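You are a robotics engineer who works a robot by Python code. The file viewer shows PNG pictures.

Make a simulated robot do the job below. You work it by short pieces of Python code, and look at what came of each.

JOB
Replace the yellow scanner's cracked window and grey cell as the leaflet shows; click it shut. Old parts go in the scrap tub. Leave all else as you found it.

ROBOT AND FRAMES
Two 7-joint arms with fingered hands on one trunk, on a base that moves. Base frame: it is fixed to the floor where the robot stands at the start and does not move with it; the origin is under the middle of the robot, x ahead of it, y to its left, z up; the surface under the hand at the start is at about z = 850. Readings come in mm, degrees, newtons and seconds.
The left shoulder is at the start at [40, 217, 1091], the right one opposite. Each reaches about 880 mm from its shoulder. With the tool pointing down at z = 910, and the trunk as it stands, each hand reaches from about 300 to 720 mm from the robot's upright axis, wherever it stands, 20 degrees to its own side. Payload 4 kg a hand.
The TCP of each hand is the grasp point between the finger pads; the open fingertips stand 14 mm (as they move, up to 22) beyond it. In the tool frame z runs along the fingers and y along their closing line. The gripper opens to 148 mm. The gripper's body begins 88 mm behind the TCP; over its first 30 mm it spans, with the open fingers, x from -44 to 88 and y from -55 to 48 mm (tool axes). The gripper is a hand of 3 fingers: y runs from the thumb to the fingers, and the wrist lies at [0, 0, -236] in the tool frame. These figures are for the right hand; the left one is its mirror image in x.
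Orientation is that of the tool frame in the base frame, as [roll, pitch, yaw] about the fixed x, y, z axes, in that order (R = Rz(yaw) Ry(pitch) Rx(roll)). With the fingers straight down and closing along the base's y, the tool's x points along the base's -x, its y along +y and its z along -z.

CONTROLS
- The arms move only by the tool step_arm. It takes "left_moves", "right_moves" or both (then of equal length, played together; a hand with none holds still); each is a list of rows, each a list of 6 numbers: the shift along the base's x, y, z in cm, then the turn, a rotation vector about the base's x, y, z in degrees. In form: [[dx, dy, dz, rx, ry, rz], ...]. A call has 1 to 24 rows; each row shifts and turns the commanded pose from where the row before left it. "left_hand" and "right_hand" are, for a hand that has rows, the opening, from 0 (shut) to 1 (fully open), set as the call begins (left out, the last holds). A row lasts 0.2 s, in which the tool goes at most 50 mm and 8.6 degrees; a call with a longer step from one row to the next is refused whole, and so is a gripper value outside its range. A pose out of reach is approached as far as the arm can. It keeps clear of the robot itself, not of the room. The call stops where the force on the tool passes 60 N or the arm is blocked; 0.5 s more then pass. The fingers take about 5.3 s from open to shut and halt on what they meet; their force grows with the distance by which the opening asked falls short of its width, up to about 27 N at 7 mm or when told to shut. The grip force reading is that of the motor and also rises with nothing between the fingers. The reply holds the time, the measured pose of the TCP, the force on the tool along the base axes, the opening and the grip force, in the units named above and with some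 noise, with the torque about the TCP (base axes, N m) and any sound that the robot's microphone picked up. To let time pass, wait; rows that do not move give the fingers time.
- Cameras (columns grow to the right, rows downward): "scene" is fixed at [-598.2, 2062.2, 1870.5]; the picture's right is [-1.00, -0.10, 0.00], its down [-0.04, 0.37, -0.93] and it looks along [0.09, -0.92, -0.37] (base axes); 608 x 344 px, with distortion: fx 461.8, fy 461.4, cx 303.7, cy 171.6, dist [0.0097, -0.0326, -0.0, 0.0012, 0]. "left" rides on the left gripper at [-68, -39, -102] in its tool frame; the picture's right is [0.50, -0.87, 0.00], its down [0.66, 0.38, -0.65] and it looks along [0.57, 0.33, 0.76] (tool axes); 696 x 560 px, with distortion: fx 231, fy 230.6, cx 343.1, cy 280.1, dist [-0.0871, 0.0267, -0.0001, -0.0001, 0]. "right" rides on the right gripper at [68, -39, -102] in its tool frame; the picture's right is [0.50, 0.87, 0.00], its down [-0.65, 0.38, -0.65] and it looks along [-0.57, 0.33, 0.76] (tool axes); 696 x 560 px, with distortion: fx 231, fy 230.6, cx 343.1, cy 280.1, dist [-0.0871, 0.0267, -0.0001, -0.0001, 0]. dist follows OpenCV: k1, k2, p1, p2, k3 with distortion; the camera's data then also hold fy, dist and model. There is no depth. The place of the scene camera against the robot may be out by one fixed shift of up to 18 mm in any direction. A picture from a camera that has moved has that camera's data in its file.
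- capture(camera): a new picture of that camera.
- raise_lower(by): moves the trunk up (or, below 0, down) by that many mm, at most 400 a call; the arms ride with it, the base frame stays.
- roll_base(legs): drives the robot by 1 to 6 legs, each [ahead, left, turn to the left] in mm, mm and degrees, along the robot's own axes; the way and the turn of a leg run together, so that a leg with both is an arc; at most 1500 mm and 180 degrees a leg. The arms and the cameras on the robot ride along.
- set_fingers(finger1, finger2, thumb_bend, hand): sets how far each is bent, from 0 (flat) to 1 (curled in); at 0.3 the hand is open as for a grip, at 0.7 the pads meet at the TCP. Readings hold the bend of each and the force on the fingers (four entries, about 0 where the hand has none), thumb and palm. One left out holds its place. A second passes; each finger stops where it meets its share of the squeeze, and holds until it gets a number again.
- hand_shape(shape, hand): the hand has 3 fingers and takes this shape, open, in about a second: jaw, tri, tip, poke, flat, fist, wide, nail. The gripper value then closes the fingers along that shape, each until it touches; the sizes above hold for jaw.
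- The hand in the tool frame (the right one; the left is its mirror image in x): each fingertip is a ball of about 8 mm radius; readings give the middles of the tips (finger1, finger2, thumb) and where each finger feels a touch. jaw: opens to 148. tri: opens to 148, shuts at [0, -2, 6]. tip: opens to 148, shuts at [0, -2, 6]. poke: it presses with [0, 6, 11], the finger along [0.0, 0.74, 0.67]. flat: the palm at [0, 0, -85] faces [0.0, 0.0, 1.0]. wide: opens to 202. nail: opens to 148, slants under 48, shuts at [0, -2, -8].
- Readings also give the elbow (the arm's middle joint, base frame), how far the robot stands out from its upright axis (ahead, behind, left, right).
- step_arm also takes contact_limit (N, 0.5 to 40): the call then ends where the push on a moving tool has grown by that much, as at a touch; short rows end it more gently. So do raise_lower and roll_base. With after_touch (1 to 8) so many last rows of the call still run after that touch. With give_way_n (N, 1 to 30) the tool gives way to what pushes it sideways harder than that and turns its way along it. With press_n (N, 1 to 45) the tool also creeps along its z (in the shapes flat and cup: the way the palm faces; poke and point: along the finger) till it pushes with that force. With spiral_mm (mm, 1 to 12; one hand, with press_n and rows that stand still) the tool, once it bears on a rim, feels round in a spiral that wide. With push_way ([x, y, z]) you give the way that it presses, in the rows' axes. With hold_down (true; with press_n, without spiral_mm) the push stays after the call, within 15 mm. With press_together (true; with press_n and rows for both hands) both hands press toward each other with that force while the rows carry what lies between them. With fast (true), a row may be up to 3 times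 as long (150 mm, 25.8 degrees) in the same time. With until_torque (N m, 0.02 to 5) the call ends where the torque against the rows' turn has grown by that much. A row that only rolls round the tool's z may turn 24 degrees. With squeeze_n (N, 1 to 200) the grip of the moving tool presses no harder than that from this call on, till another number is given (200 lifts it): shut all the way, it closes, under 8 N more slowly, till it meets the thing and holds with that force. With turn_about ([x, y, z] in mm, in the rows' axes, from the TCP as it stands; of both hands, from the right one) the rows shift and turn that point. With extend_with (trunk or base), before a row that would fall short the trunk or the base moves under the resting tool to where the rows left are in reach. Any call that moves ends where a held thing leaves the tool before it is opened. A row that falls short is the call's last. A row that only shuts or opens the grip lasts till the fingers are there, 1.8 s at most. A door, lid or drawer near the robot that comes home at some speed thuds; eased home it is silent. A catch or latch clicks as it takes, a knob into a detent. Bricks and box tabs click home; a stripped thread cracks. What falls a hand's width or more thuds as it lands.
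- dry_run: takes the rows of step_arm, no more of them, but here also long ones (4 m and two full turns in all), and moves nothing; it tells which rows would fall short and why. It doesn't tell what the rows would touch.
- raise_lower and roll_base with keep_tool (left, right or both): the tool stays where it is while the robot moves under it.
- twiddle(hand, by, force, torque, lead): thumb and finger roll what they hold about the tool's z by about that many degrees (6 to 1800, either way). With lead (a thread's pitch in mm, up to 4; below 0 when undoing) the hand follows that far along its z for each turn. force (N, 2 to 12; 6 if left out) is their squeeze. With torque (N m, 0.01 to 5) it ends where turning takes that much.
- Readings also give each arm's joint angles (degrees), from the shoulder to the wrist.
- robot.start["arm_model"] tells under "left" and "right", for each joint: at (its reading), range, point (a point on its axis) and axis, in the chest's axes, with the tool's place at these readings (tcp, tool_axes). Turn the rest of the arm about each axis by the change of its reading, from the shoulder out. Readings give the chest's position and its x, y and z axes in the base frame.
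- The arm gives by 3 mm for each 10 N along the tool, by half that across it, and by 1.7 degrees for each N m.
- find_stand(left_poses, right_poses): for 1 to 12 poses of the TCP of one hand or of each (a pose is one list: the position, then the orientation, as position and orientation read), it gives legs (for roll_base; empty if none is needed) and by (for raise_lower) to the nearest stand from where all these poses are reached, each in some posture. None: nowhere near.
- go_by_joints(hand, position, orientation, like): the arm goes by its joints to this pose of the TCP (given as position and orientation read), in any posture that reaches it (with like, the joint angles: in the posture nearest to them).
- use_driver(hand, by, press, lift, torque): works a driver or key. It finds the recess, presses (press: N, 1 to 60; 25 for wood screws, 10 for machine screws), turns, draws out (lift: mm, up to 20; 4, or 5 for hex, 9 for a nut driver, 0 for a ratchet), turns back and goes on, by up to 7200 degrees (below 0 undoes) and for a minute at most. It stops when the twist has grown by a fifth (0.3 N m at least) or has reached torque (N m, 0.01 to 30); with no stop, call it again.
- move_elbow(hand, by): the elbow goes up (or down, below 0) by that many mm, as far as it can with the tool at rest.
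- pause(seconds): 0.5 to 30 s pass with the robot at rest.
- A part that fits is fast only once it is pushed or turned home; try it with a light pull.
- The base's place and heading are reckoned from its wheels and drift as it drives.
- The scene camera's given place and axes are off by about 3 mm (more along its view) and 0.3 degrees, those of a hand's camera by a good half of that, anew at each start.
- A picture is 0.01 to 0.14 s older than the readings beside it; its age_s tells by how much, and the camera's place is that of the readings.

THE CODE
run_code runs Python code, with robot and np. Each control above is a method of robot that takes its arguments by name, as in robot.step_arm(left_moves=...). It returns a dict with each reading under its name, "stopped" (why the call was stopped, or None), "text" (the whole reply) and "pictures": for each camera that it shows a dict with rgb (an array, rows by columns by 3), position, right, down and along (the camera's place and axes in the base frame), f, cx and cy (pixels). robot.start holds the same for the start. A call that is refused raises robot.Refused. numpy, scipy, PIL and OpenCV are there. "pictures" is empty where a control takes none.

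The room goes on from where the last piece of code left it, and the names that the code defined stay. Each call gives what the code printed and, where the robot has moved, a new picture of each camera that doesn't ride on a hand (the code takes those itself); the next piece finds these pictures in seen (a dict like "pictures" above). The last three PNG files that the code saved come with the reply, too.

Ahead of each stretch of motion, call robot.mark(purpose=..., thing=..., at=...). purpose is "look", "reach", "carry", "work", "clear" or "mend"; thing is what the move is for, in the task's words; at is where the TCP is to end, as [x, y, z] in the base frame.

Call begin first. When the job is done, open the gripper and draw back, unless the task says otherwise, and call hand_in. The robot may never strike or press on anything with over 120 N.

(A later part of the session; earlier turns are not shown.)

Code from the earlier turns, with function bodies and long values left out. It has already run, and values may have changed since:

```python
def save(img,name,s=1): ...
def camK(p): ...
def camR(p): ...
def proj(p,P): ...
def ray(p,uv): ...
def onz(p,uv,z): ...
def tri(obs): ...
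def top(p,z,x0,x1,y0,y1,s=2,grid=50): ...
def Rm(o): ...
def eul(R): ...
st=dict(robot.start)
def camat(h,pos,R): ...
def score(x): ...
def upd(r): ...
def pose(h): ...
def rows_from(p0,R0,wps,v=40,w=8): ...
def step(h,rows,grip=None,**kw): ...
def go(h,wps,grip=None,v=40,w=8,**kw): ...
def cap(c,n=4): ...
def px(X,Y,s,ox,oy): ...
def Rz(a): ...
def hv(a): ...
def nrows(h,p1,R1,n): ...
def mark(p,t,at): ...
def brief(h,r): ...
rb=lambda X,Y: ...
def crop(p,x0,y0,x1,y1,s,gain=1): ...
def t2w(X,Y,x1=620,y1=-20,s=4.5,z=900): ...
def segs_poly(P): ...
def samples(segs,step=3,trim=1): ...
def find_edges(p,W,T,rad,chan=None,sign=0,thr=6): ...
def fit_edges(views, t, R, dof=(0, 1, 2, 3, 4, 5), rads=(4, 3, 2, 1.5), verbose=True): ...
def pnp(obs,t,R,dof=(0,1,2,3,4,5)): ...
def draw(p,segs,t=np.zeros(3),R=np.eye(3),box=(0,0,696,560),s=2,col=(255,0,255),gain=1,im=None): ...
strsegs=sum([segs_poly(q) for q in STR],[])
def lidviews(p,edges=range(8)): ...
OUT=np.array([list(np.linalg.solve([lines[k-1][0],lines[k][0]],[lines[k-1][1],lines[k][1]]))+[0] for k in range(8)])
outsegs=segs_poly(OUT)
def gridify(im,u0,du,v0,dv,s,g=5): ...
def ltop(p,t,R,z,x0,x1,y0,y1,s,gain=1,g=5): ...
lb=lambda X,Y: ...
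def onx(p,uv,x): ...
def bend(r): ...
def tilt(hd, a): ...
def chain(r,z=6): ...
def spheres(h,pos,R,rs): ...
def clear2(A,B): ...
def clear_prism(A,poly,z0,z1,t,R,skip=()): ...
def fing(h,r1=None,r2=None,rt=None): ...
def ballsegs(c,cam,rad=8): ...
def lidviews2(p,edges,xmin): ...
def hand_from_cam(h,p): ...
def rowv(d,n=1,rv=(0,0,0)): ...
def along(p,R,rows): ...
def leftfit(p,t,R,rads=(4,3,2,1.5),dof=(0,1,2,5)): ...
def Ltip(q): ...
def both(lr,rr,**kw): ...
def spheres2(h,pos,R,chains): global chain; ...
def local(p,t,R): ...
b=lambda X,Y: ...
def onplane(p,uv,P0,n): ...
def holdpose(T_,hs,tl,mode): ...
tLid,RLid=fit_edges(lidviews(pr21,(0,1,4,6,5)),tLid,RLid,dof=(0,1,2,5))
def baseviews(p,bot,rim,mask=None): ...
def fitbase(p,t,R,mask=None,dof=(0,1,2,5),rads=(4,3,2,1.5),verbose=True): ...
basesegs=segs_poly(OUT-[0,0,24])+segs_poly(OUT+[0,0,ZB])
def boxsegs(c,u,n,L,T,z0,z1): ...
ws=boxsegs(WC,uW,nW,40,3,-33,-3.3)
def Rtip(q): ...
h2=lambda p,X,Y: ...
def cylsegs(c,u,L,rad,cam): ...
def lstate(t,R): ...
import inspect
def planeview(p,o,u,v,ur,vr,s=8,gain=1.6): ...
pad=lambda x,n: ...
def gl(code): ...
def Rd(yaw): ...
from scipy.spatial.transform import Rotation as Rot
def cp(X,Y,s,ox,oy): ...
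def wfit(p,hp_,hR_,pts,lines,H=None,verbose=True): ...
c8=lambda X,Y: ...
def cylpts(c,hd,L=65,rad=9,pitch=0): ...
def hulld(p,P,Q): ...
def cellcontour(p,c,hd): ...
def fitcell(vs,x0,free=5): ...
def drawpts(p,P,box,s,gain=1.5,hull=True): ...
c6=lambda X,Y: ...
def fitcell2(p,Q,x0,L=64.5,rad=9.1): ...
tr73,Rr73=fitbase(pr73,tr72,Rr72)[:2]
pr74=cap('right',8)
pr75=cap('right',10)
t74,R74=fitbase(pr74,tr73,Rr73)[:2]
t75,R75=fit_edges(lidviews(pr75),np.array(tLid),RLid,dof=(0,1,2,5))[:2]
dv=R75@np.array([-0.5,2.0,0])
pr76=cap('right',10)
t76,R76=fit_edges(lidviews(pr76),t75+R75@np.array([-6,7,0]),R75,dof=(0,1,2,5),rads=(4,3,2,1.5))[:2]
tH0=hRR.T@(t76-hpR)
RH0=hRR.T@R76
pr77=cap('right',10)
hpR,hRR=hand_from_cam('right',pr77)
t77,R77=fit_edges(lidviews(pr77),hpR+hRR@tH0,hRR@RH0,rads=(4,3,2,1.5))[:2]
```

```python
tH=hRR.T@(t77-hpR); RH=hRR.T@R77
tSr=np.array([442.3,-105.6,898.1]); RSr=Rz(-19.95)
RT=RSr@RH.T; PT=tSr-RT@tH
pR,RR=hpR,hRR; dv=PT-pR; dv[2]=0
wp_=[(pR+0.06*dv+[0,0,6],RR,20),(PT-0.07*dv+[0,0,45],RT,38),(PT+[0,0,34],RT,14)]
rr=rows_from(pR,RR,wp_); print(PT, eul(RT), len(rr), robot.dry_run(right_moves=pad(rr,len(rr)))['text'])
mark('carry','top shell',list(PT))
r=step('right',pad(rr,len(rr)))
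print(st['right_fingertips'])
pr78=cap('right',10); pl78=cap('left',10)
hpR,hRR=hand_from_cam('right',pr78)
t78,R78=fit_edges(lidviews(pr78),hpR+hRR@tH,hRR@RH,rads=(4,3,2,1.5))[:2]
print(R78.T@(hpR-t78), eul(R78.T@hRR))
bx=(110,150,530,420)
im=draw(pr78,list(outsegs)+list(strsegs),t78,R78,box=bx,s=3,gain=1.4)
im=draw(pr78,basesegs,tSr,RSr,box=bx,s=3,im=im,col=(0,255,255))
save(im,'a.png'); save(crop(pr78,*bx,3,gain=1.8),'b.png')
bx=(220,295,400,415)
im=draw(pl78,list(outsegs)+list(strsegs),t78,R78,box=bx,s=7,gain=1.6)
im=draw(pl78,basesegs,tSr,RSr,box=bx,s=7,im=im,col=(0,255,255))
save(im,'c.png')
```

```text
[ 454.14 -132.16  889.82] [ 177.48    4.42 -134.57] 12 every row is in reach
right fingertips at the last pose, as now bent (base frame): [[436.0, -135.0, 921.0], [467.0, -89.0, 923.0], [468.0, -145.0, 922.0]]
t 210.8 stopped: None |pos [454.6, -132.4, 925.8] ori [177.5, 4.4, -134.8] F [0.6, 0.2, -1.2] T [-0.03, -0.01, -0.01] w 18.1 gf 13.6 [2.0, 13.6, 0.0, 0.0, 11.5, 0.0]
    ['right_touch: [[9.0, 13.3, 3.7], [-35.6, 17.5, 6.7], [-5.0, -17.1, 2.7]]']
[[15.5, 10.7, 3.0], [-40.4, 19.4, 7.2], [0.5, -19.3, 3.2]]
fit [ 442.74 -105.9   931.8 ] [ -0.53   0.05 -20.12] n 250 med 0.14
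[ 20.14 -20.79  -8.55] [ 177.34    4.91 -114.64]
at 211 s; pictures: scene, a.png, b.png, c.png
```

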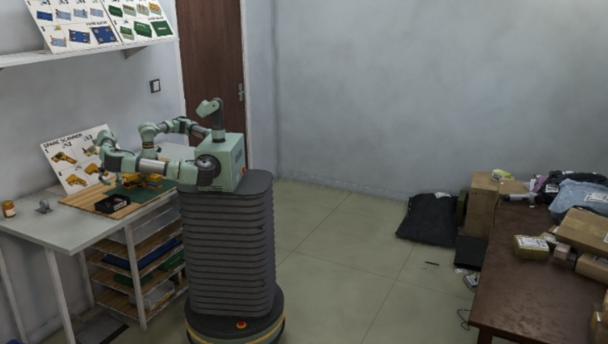

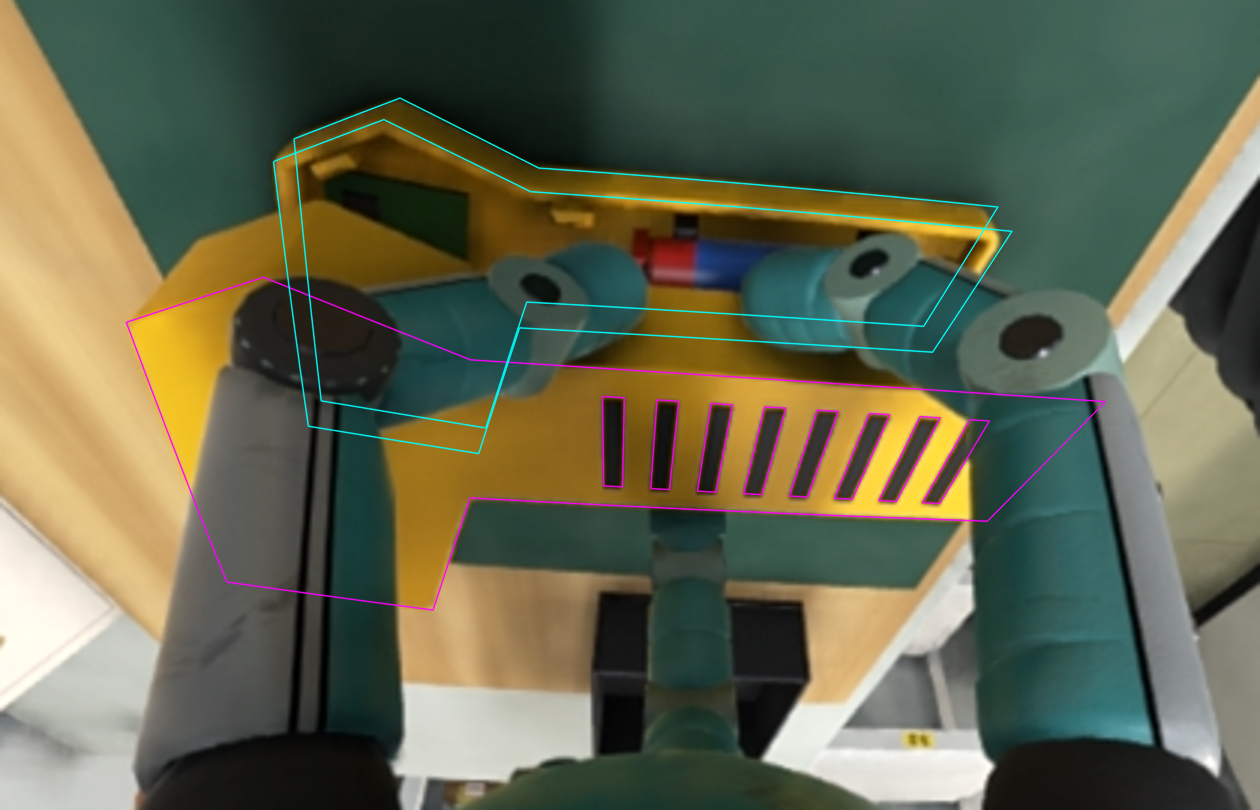

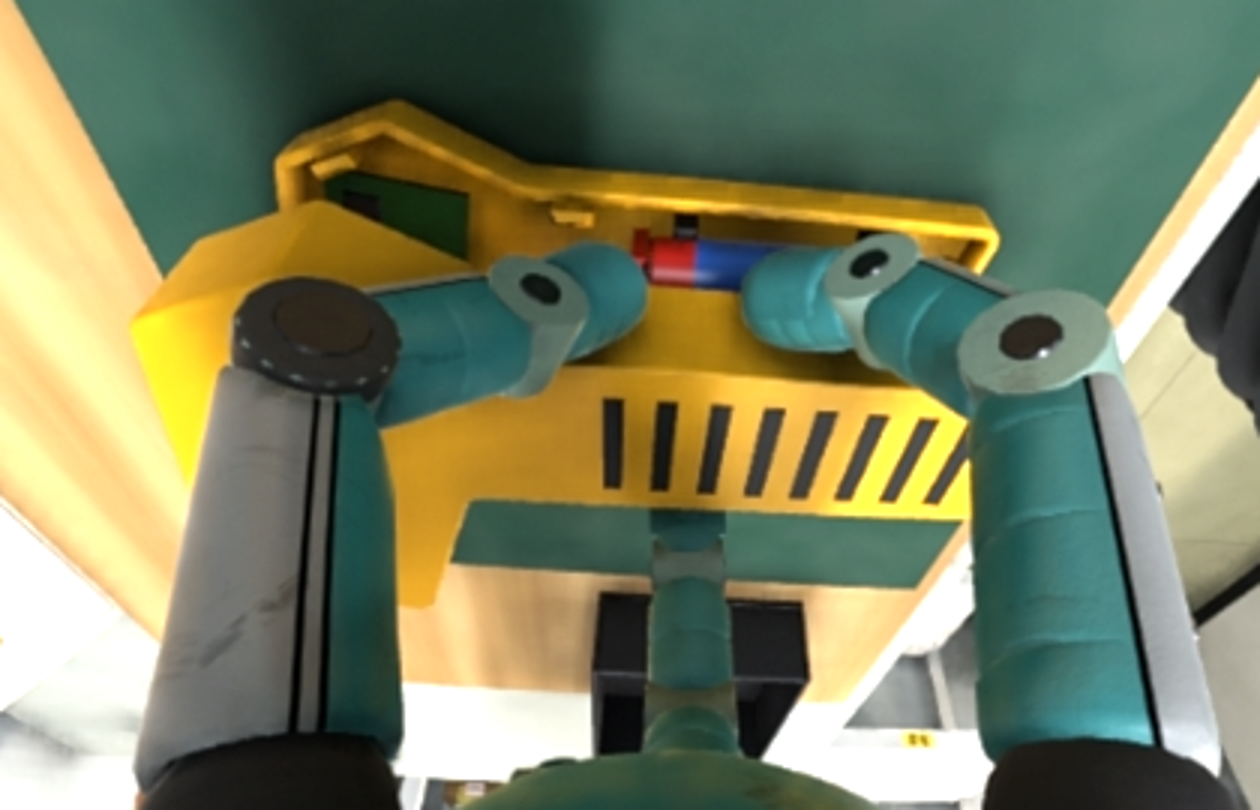

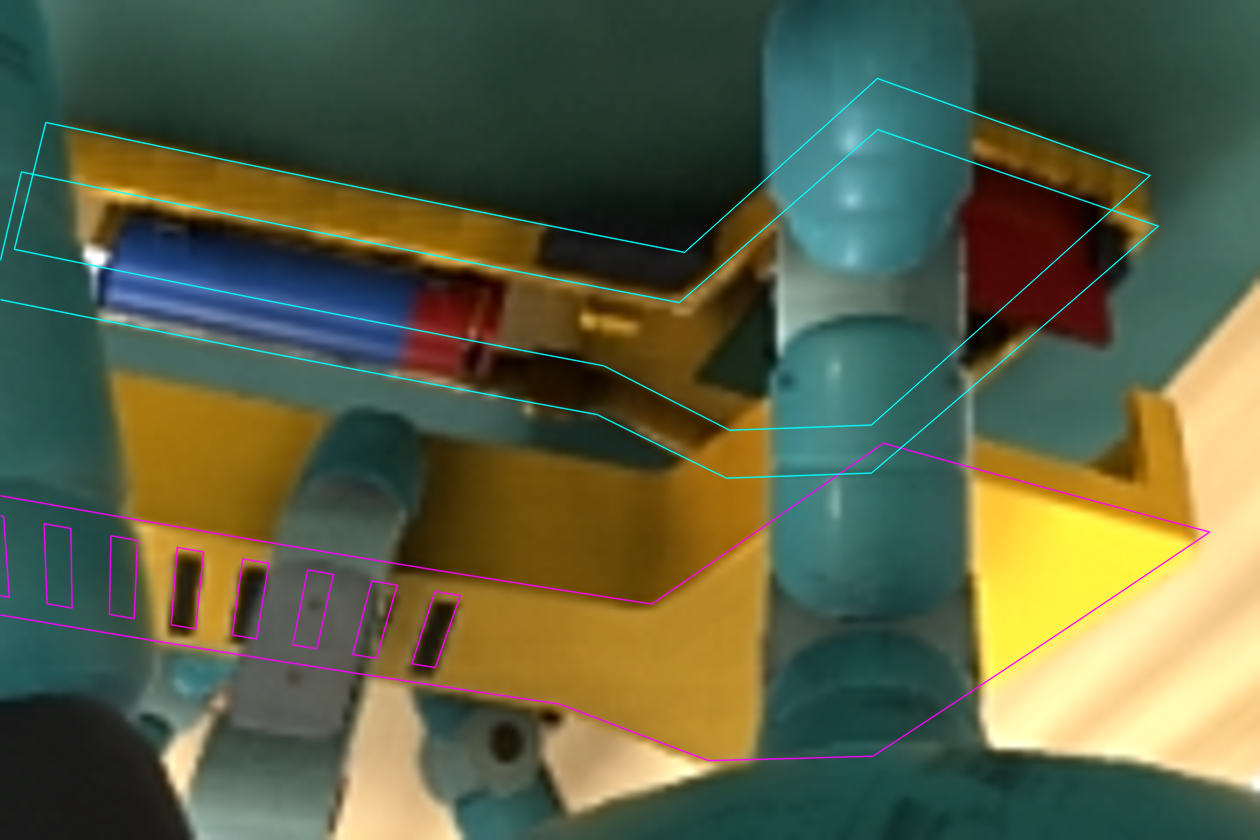

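```python
OUTa=np.array(OUT,float)
def edgepts(i,z,f0=0.08,f1=0.92,step_=2.0):
    a=OUTa[i].copy(); b=OUTa[(i+1)%8].copy(); a[2]=b[2]=z
    L=np.linalg.norm(b-a); u=(b-a)/L
    s=np.arange(f0*L,f1*L,step_); return a+s[:,None]*u, np.tile(u,(len(s),1))
v_=lidviews(pl78); print(len(v_), [type(x) if not isinstance(x,np.ndarray) else x.shape for x in v_[0]])
def relfit(pr,pl,tLd,RLd,tb=tSr,Rb=RSr):
    tbr,Rbr=fitbase(pr,tb,Rb,dof=(0,1,5))[:2]
    tbl,Rbl=fitbase(pl,np.array([443.2,-105.2,898.1]),Rz(-20.1),dof=(0,1,5))[:2]
    t1,R1=fit_edges(lidviews(pr),tLd,RLd)[:2]
    t2,R2=fit_edges(lidviews(pl),t1,R1,dof=(0,1,5),rads=(3,2,1.5))[:2]
    a=Rbr.T@(t1-tbr); b=Rbl.T@(t2-tbl)
    print('right rel',a,eul(Rbr.T@R1)); print('left rel',b,eul(Rbl.T@R2))
    return tbr,Rbr,tbl,Rbl,t1,R1,t2,R2
F78=relfit(pr78,pl78,t78,R78)
lidbot=[(np.array([*OUTa[i][:2],-23.]),np.array([*OUTa[(i+1)%8][:2],-23.])) for i in range(8)]
bx=(220,295,400,415)
im=draw(pl78,list(outsegs)+list(strsegs)+lidbot,F78[6],F78[7],box=bx,s=7,gain=1.6)
im=draw(pl78,basesegs,F78[2],F78[3],box=bx,s=7,im=im,col=(0,255,255))
save(im,'c.png')
bx=(140,170,460,370)
im=draw(pr78,list(outsegs)+list(strsegs)+lidbot,F78[4],F78[5],box=bx,s=4,gain=1.7)
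im=draw(pr78,basesegs,F78[0],F78[1],box=bx,s=4,im=im,col=(0,255,255))
save(im,'a.png')
```

```text
2 [<class 'dict'>, (128, 3), (128, 3), <class 'dict'>]
fit [ 442.61 -106.08  898.1 ] [  0.    0.  -19.9] n 153 med 0.36
fit [ 443.13 -105.8   898.1 ] [  0.   0. -20.] n 157 med 0.25
fit [ 442.74 -105.9   931.8 ] [ -0.53   0.05 -20.12] n 250 med 0.14
fit [ 442.44 -107.08  931.8 ] [ -0.53   0.05 -21.15] n 182 med 0.22
right rel [ 0.07  0.22 33.7 ] [-0.53  0.05 -0.21]
left rel [-0.21 -1.44 33.7 ] [-0.53  0.05 -1.15]
at 211 s; pictures: c.png, a.png
```

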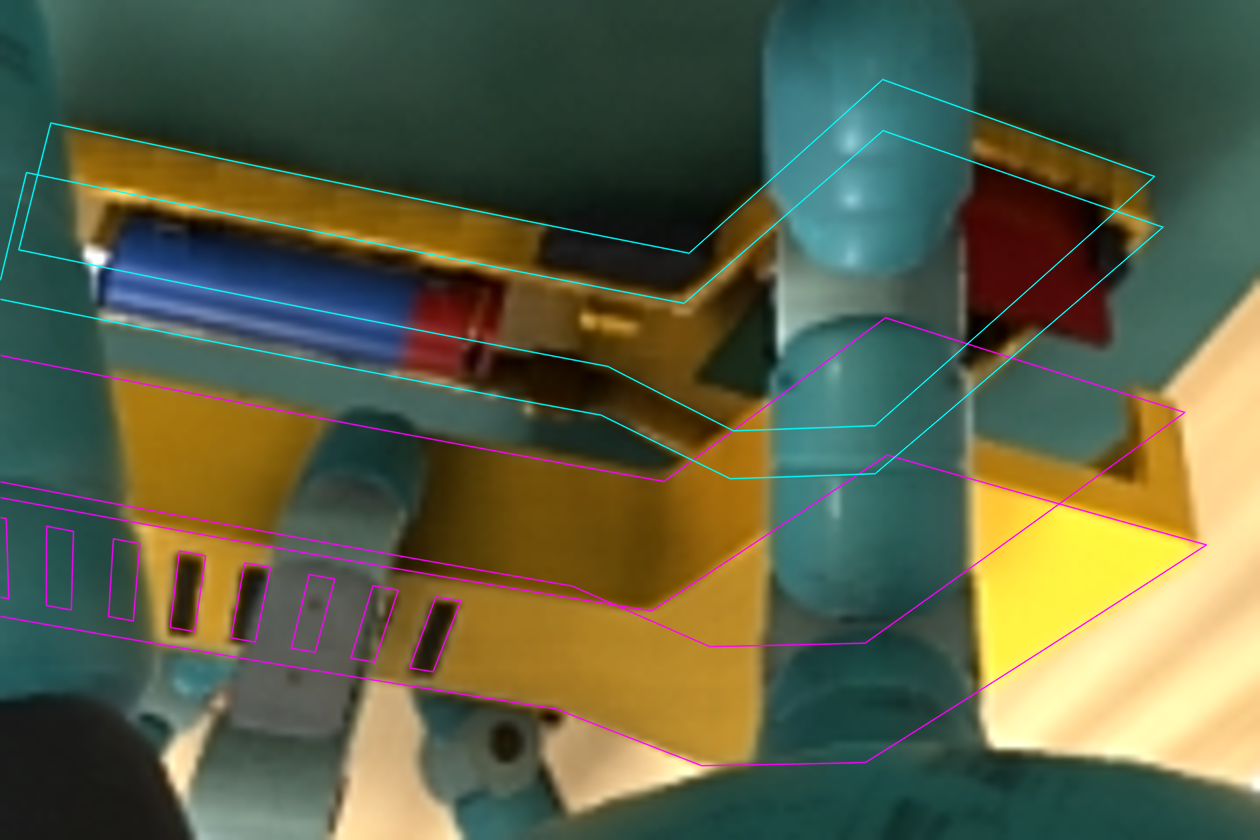

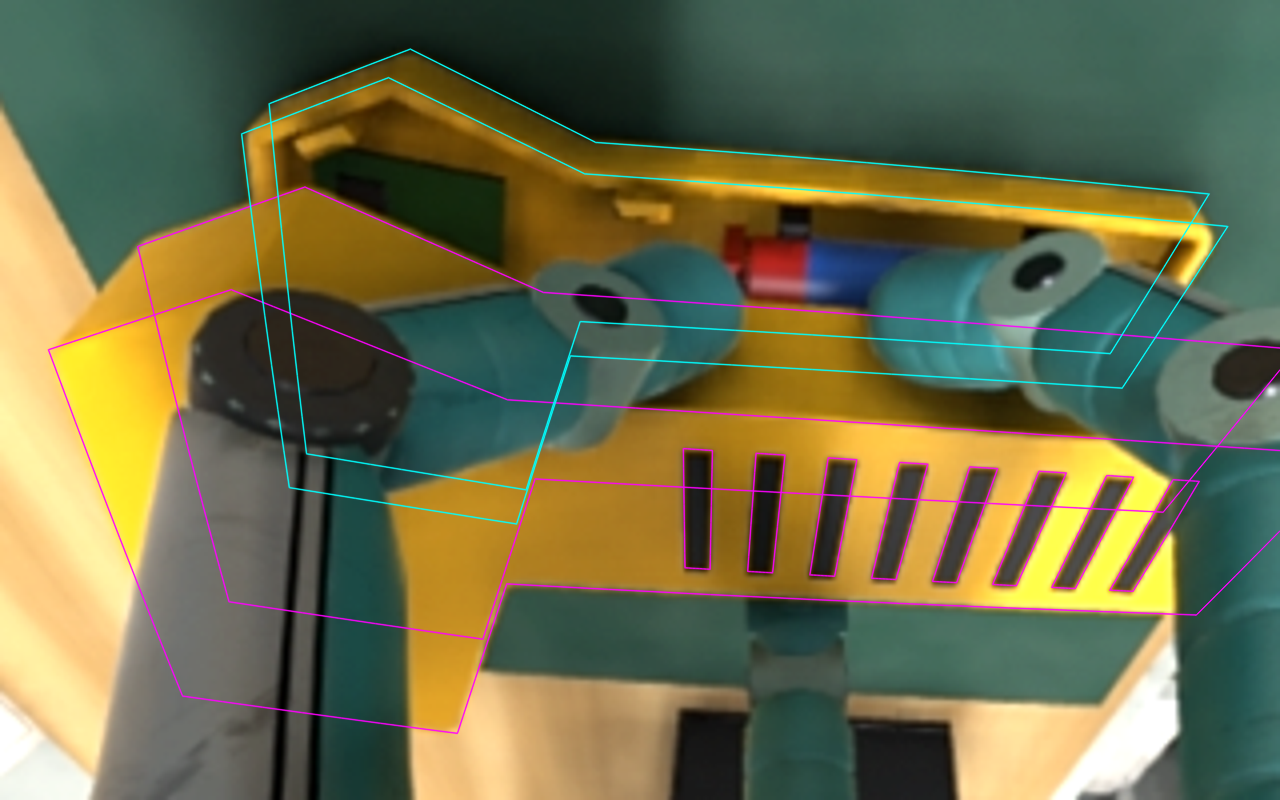

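```python
def lidrows(F,hp_,hR_,zup,n_,dxy=(0,0),dyaw=0):
    tb,Rb,_,_,t1,R1=F[:6]
    tH=hR_.T@(t1-hp_); RH=hR_.T@R1
    RT=Rz(dyaw)@Rb@RH.T; PT=tb+Rb@np.array([dxy[0],dxy[1],zup])-RT@tH
    return rowv(PT-hp_,n_,np.degrees(Rot.from_matrix(RT@hR_.T).as_rotvec()))
rows=lidrows(F78,hpR,hRR,9.5,5,dyaw=0.1); print(np.round(rows,3))
r=step('right',rows,contact_limit=2)
pr79=cap('right',10); pl79=cap('left',10)
tH=hRR.T@(t78-hpR); RH=hRR.T@R78
hpR,hRR=hand_from_cam('right',pr79)
F79=relfit(pr79,pl79,hpR+hRR@tH,hRR@RH)
bx=(220,295,400,415)
save(crop(pl79,*bx,7,gain=1.8),'c.png')
bx=(130,170,490,370)
im=draw(pr79,list(outsegs)+list(strsegs)+lidbot,F79[4],F79[5],box=bx,s=4,gain=1.7)
im=draw(pr79,basesegs,F79[0],F79[1],box=bx,s=4,im=im,col=(0,255,255))
save(im,'a.png'); save(crop(pr79,*bx,4,gain=2),'b.png')
```

```text
[[ 0.   -0.   -0.49  0.1  -0.05  0.06]
 [ 0.   -0.   -0.49  0.1  -0.05  0.06]
 [ 0.   -0.   -0.49  0.1  -0.05  0.06]
 [ 0.   -0.   -0.49  0.1  -0.05  0.06]
 [ 0.   -0.   -0.49  0.1  -0.05  0.06]]
t 212.3 stopped: None |pos [455.3, -133.0, 901.7] ori [177.2, 5.0, -134.4] F [0.7, -0.6, -0.5] T [0.01, 0.04, -0.02] w 18.1 gf 13.4 [2.2, 13.6, 0.0, 0.0, 11.6, 0.1]
    ['right_touch: [[9.0, 13.7, 4.2], [-37.1, 17.8, 6.7], [-4.8, -17.3, 3.1]]']
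fit [ 444.38 -106.39  898.1 ] [  0.    0.  -19.9] n 78 med 0.33
fit [ 442.95 -105.63  898.1 ] [  0.     0.   -19.96] n 102 med 0.13
fit [ 444.32 -107.09  908.76] [  0.11  -0.06 -19.73] n 272 med 0.14
fit [ 442.62 -107.29  908.76] [  0.11  -0.06 -20.47] n 239 med 0.23
right rel [ 0.18 -0.69 10.66] [ 0.11 -0.06  0.17]
left rel [ 0.26 -1.67 10.66] [ 0.11 -0.06 -0.51]
at 212 s; pictures: scene, c.png, a.png, b.png
```

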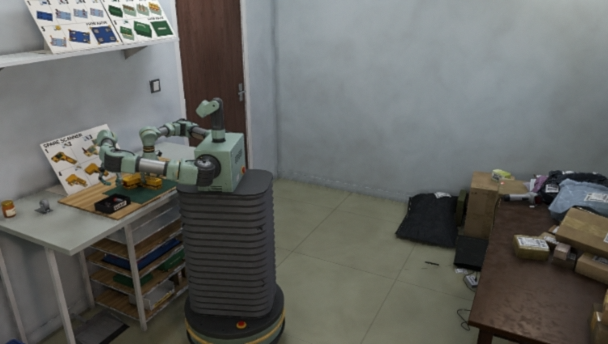

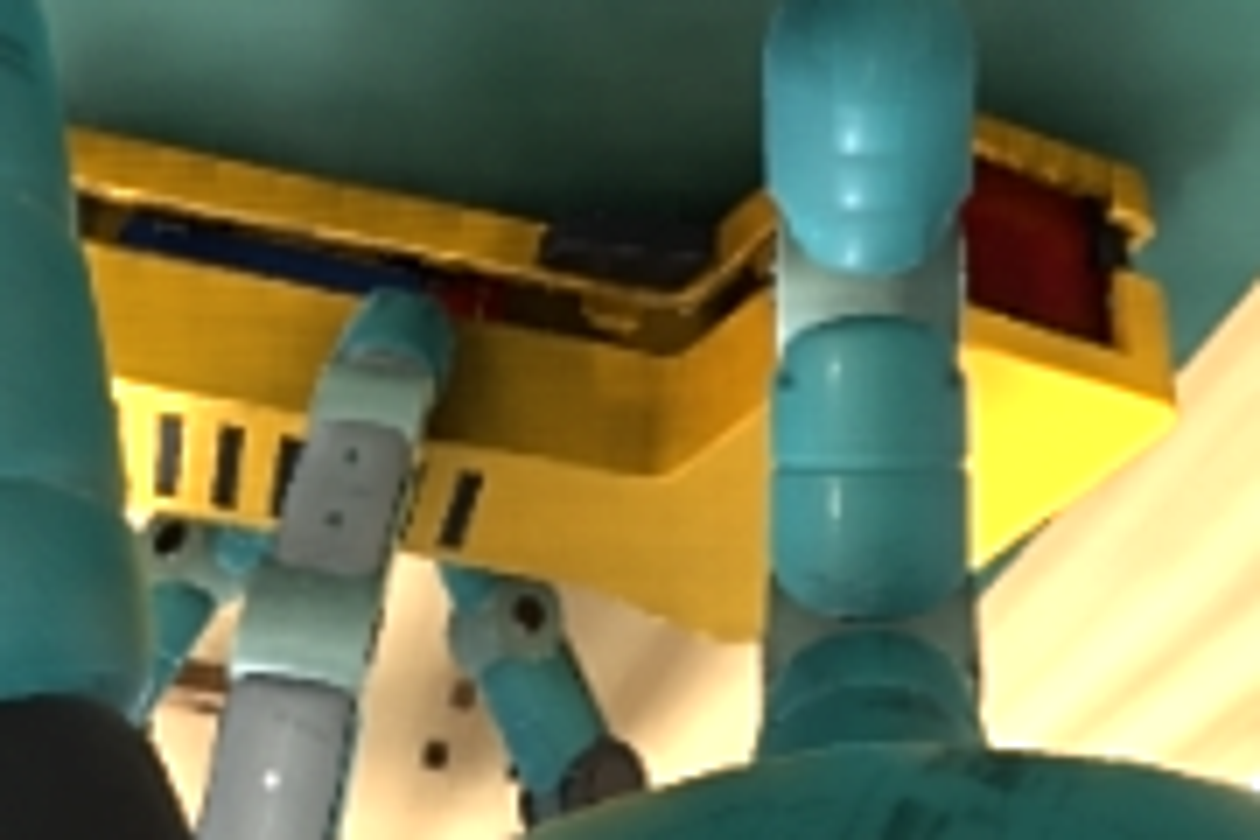

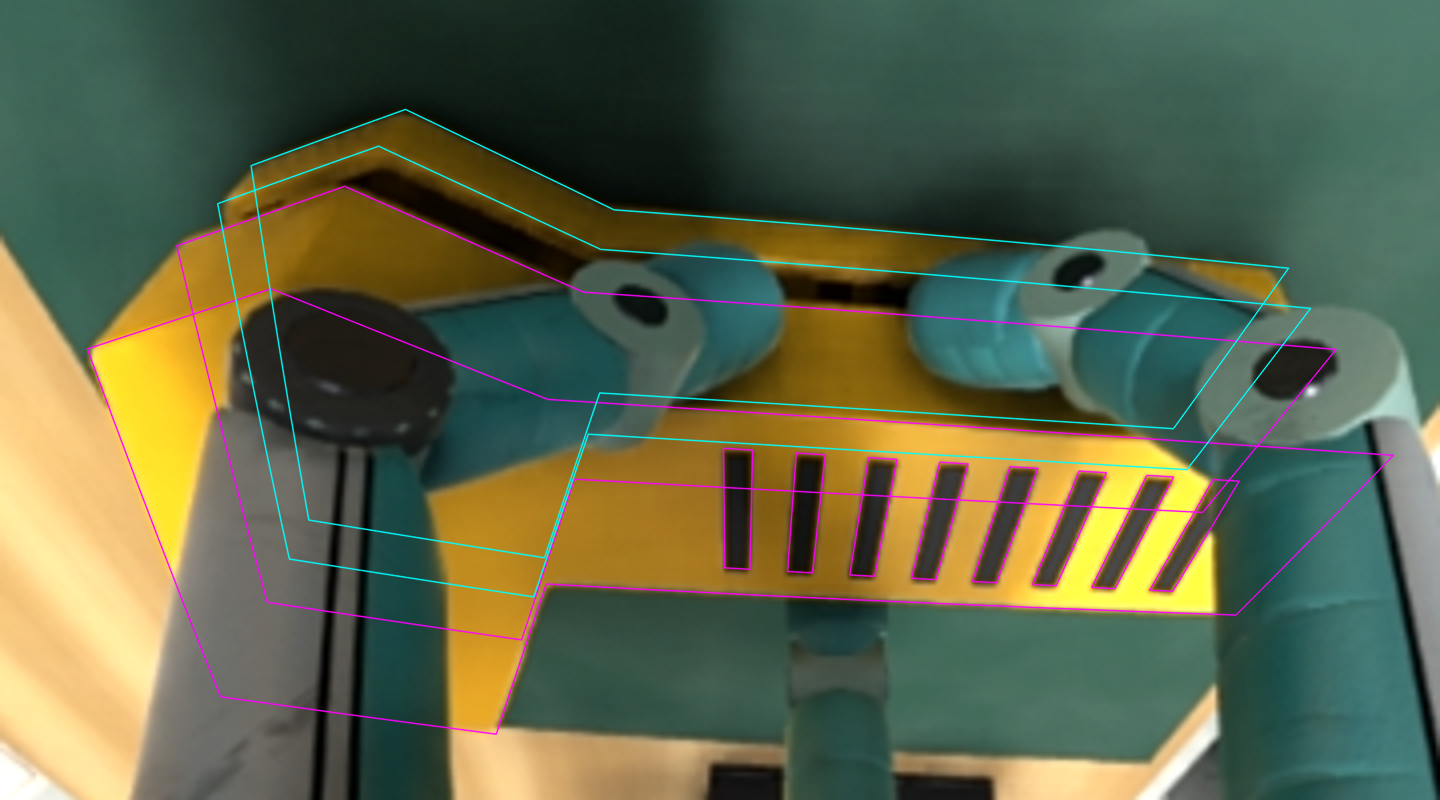

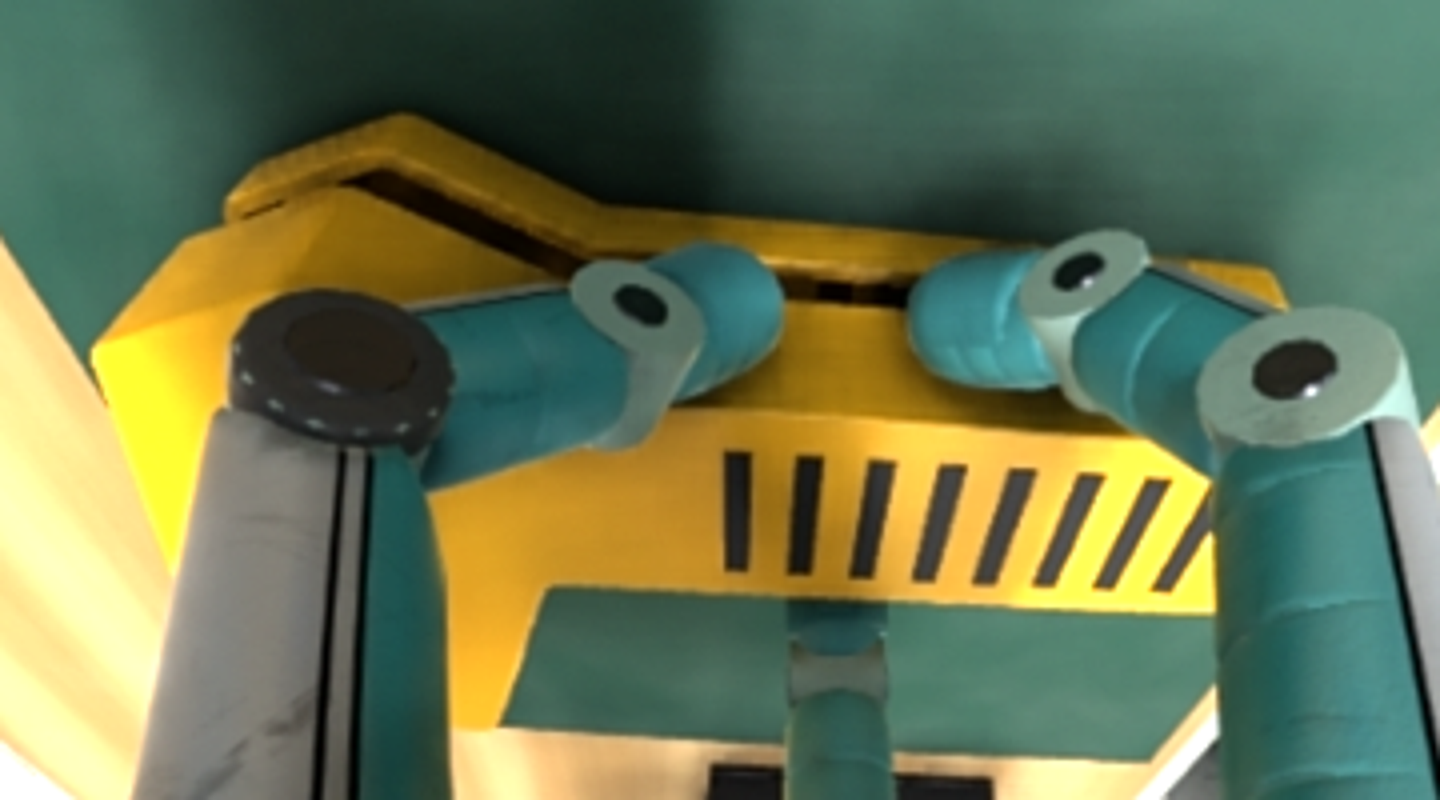

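```python
dv=F79[1]@np.array([-0.1,0.6,0])
r=step('right',rowv(dv+[0,0,-3],1)+rowv([0,0,-10],7),contact_limit=5)
print(r.get('heard'), st['right_fingertips'])
pr80=cap('right',10); pl80=cap('left',10)
hpR,hRR=hand_from_cam('right',pr80)
F80=relfit(pr80,pl80,hpR+hRR@tH,hRR@RH)
bx=(220,295,400,415)
save(crop(pl80,*bx,7,gain=1.8),'c.png')
bx=(130,170,490,370)
save(crop(pr80,*bx,4,gain=2),'b.png')
```

```text
t 214.7 stopped: stopped in row 8 (right hand): the force on the tool changed by as much as was asked; the commanded pose now lies on the row's line, as far along as the tool got |pos [453.3, -131.0, 890.9] ori [177.2, 5.0, -134.4] F [-0.2, 0.0, -1.0] T [0.03, 0.04, 0.01] w 17.9 gf 14.1 [2.0, 13.5, 0.1, 0.1, 11.5, 0.1]
    ['right_touch: [[8.0, 12.7, 4.3], [-36.2, 17.8, 6.8], [-5.0, -16.4, 2.4]]', 'heard: snap', "stopped in row 8 (right hand): the force on the tool changed by as much as was asked; the commanded pose now lies on the row's line, as far along as the tool got"]
snap [[13.9, 10.1, 3.6], [-40.8, 19.6, 6.8], [0.2, -18.9, 1.0]]
fit [ 440.07 -107.04  898.1 ] [  0.     0.   -20.56] n 45 med 0.2
fit [ 441.29 -104.82  898.1 ] [  0.    0.  -20.2] n 111 med 0.18
fit [ 443.03 -107.27  898.08] [ -0.24   0.21 -20.12] n 277 med 0.12
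fit [ 441.94 -106.7   898.08] [ -0.24   0.21 -20.8 ] n 253 med 0.22
right rel [ 2.85  0.83 -0.02] [-0.24  0.21  0.44]
left rel [ 1.25 -1.54 -0.02] [-0.24  0.21 -0.6 ]
at 215 s; pictures: scene, c.png, b.png
```

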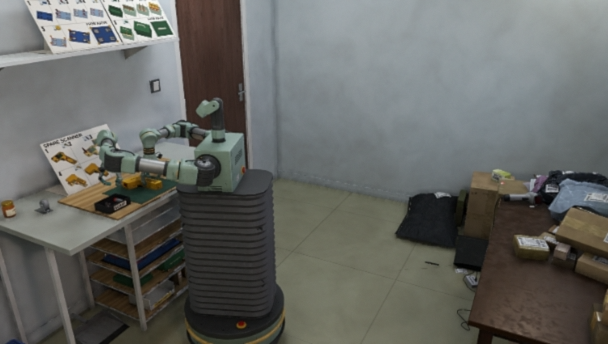

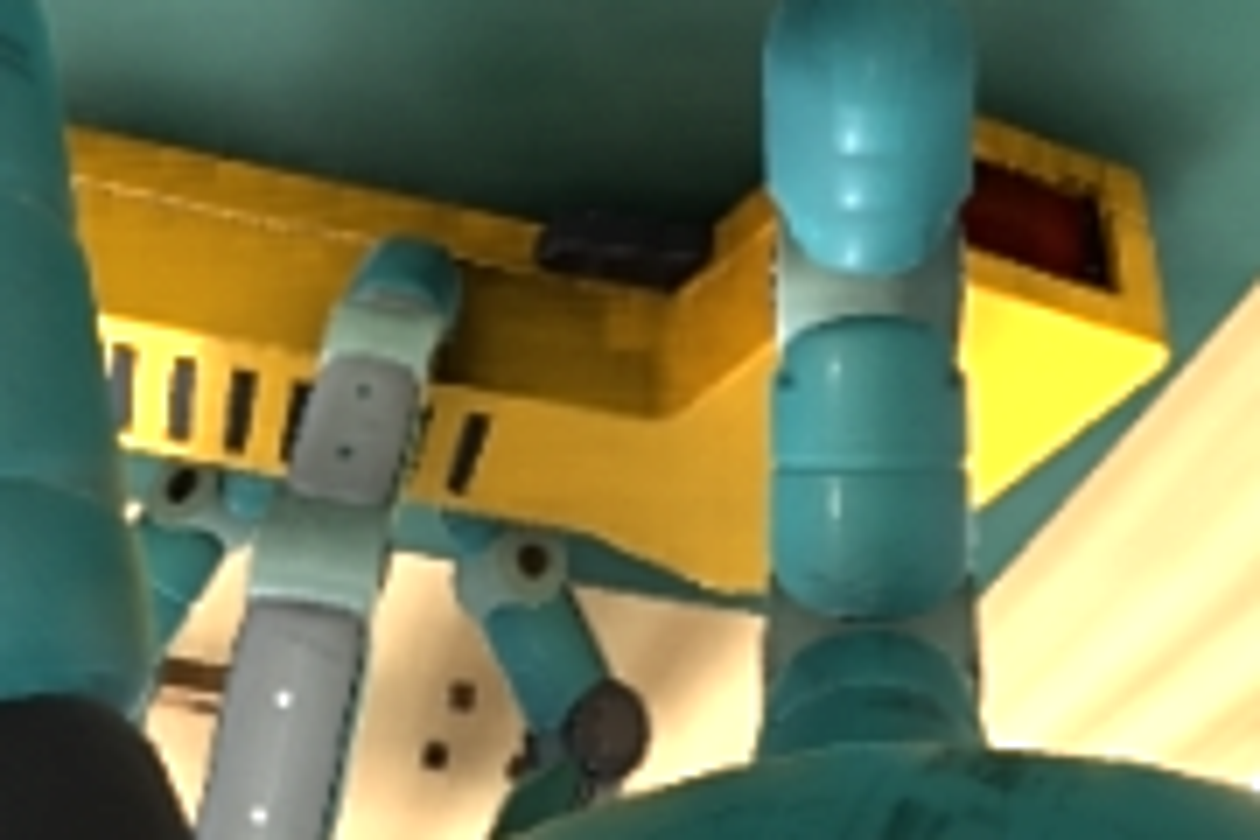

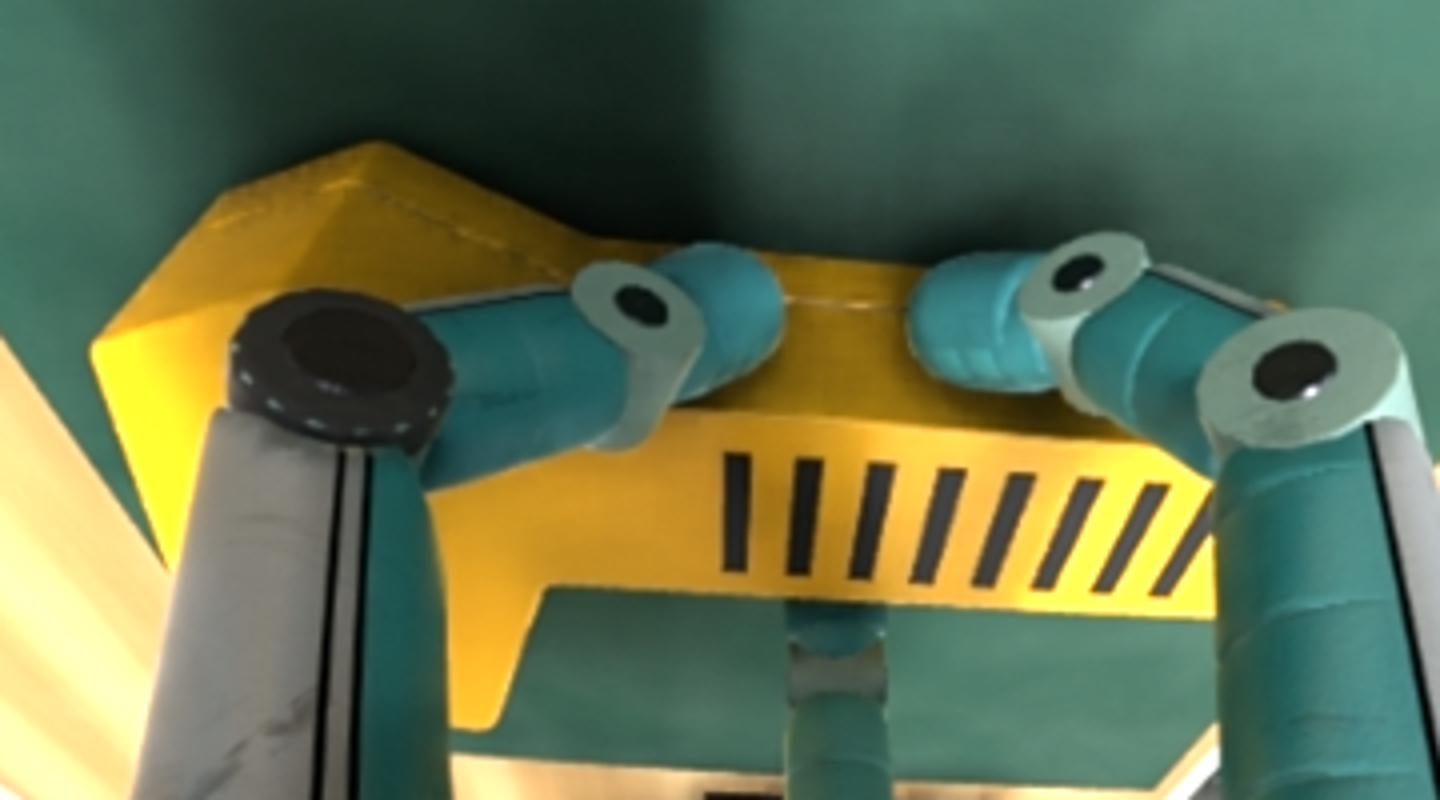

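```python
pR,RR=pose('right')
mark('work','top shell',list(pR))
r=step('right',rowv([0,0,-5],4),contact_limit=10)
print(r.get('heard'), st['right_fingertips'])
up=11 if st['stopped'] is None else 8
r=step('right',rowv([0,0,up],4)+[[0,0,0,0,0,0]]*2)
print(r.get('heard'), st['right_fingertips'])
pr81=cap('right',10); pl81=cap('left',10)
hpR,hRR=hand_from_cam('right',pr81)
t81,R81=fit_edges(lidviews(pr81),hpR+hRR@tH,hRR@RH)[:2]
save(np.vstack([crop(pl80,220,300,400,385,7,gain=1.8),crop(pl81,220,300,400,385,7,gain=1.8)]),'c.png')
save(crop(pr81,130,170,490,370,4,gain=2),'b.png')
```

```text
t 215.8 stopped: None |pos [452.4, -130.8, 890.1] ori [177.1, 5.2, -134.4] F [-0.5, -0.3, 7.8] T [0.13, -0.06, 0.03] w 17.4 gf 13.4 [2.1, 13.5, 0.0, 0.0, 11.8, 0.0]
    ['right_touch: [[7.9, 12.7, 4.1], [-35.2, 17.7, 7.0], [-5.2, -16.8, 2.8]]']
None [[13.9, 10.1, 3.6], [-40.8, 19.6, 6.8], [0.2, -18.9, 1.0]]
t 217.5 stopped: None |pos [453.1, -132.0, 897.4] ori [177.2, 4.8, -134.5] F [-0.7, 0.7, -1.9] T [-0.03, 0.02, -0.01] w 17.4 gf 13.4 [2.0, 13.5, 0.0, 0.1, 11.4, 0.0]
    ['left_mean force: [-0.11, 0.07, -0.08]', 'right_mean force: [0.14, 0.06, -1.77]', 'right_touch: [[8.6, 13.4, 3.7], [-36.2, 17.5, 6.6], [-5.0, -16.9, 3.2]]']
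None [[13.9, 10.1, 3.6], [-40.8, 19.6, 6.8], [0.2, -18.9, 1.0]]
fit [ 443.34 -105.13  904.75] [ -1.16   1.4  -20.48] n 276 med 0.14
at 218 s; pictures: scene, c.png, b.png
```

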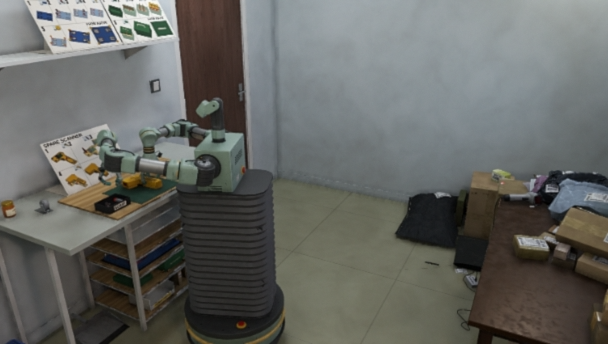

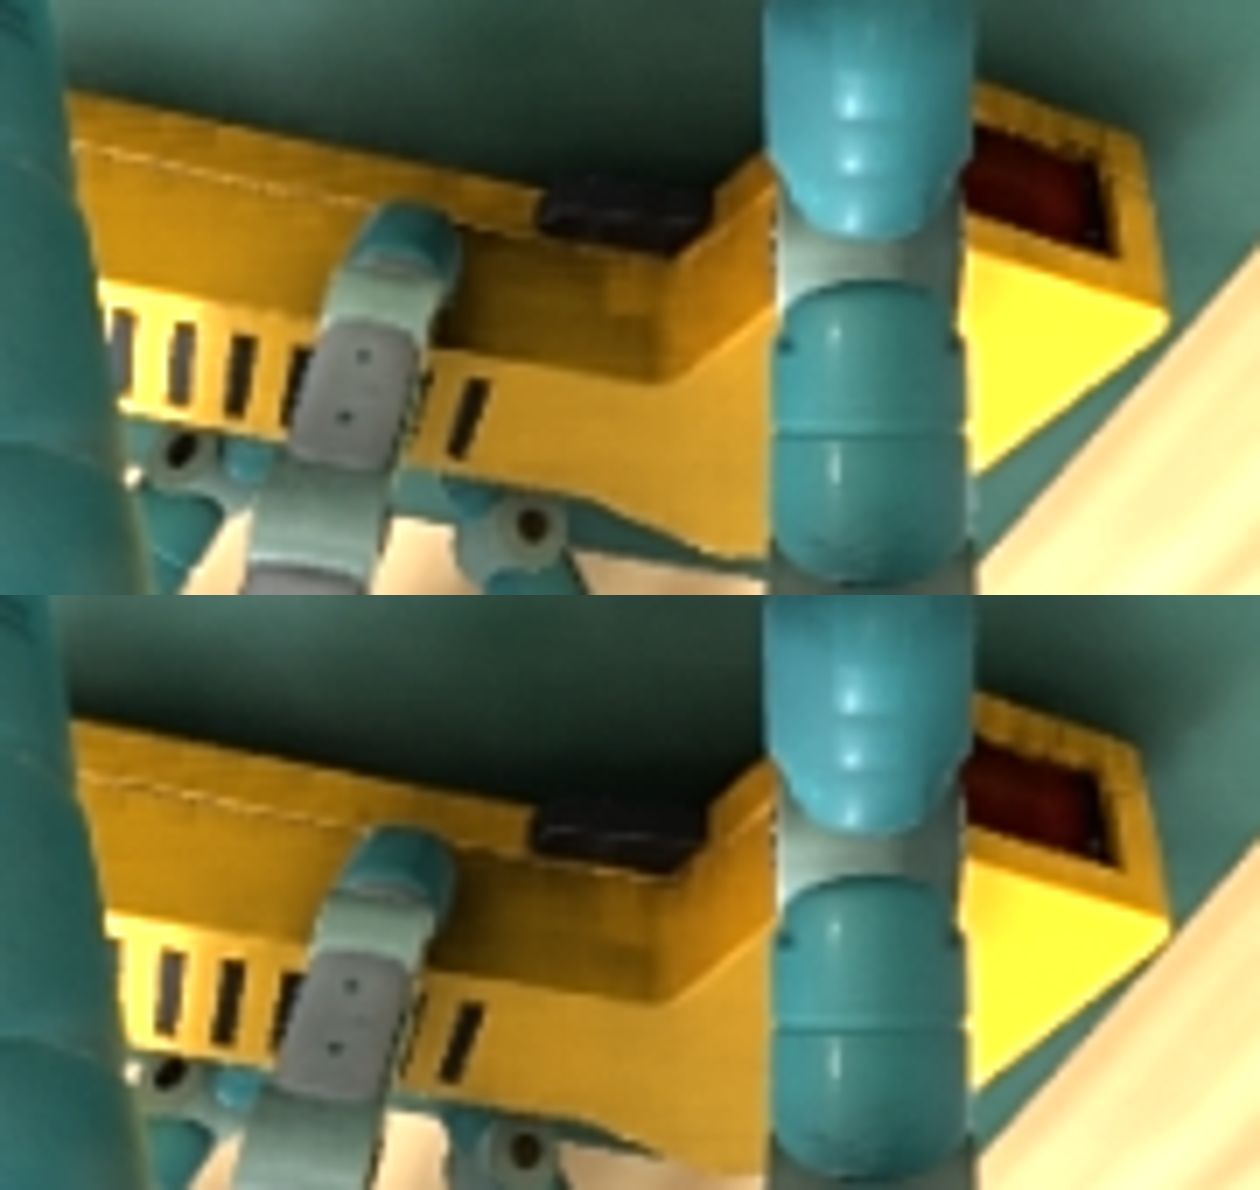

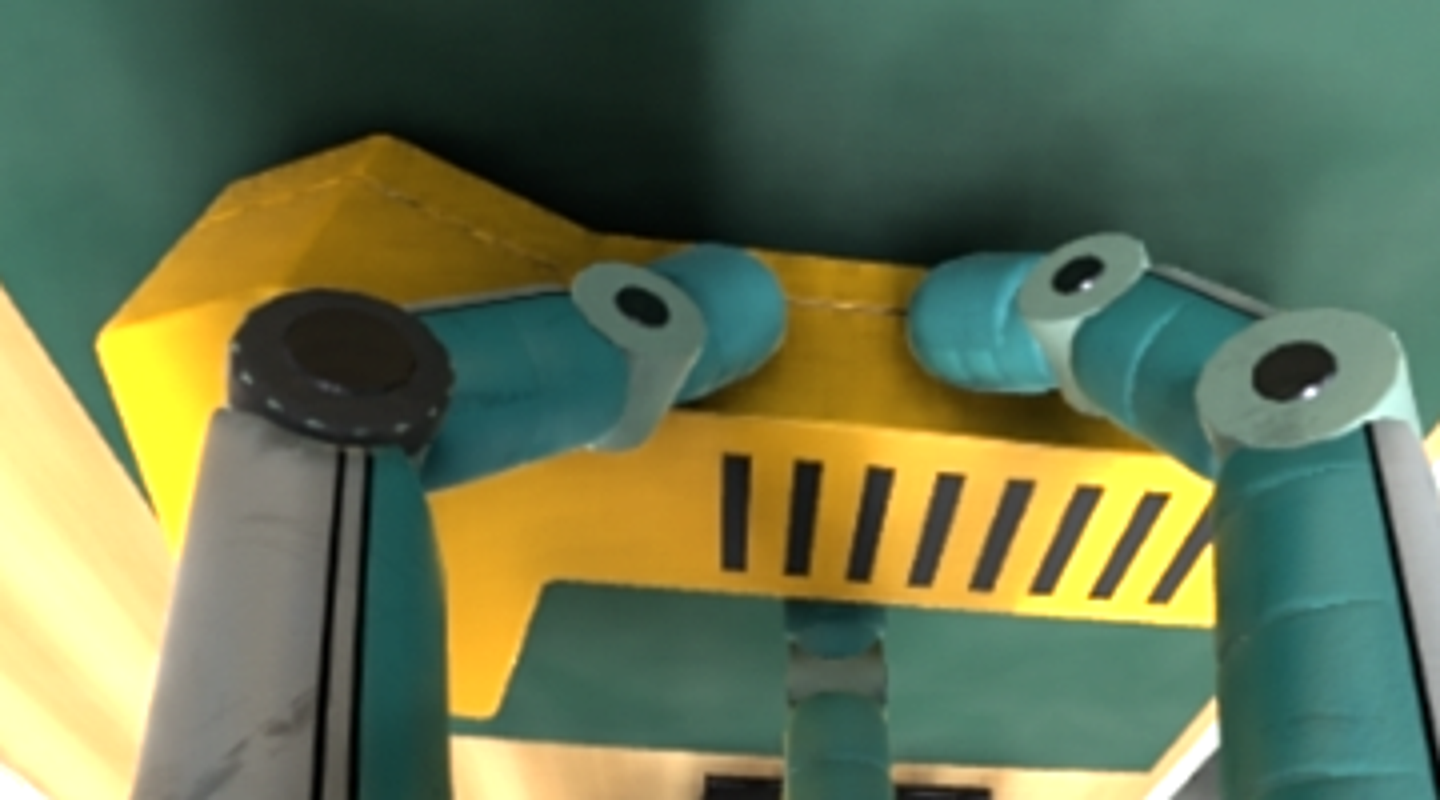

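```python
dyaw=-12.25-eul(R81)[2]
tgt=np.array([437.,-107.,t81[2]])
PT=tgt+Rz(dyaw)@(hpR-t81)
mark('carry','scanner',list(PT+[0,0,-7]))
r=step('right',rowv(PT-hpR,3,(0,0,dyaw))+rowv([0,0,-7.5],4),contact_limit=4)
print(r.get('heard'))
mark('clear','scanner',list(PT+[0,-120,90]))
r=fing('right',34,55,34)
pr82=cap('right',6); pl82=cap('left',6)
save(crop(pl82,220,290,400,385,7,gain=1.8),'c.png')
save(crop(pr82,110,150,530,420,3,gain=1.8),'b.png')
```

```text
t 219.3 stopped: None |pos [450.8, -131.6, 890.8] ori [177.2, 4.9, -126.3] F [1.1, -0.4, -0.2] T [0.08, 0.01, 0.0] w 17.4 gf 12.7 [1.7, 13.1, 0.0, 0.1, 11.8, 0.0]
    ['right_touch: [[7.9, 12.7, 4.1], [-36.3, 18.1, 7.0], [-5.1, -17.4, 3.4]]']
None
t 220.6 stopped: None |pos [450.9, -131.6, 890.6] ori [177.2, 4.8, -126.4] F [-0.9, -0.7, 0.0] T [-0.02, 0.0, 0.0] w 46.7 gf 0.1 [0.0, 0.0, 0.0, 0.1, 0.1, 0.1]
    ['left_mean force: [-0.17, 0.12, -0.05]', 'right_mean force: [0.11, 0.2, 0.28]']
   tips [[30.6, 18.6, 4.8], [-48.8, 28.3, 6.1], [0.3, -36.2, 5.7]] [0.55, 0.44, 0.55]
at 221 s; pictures: scene, c.png, b.png
```

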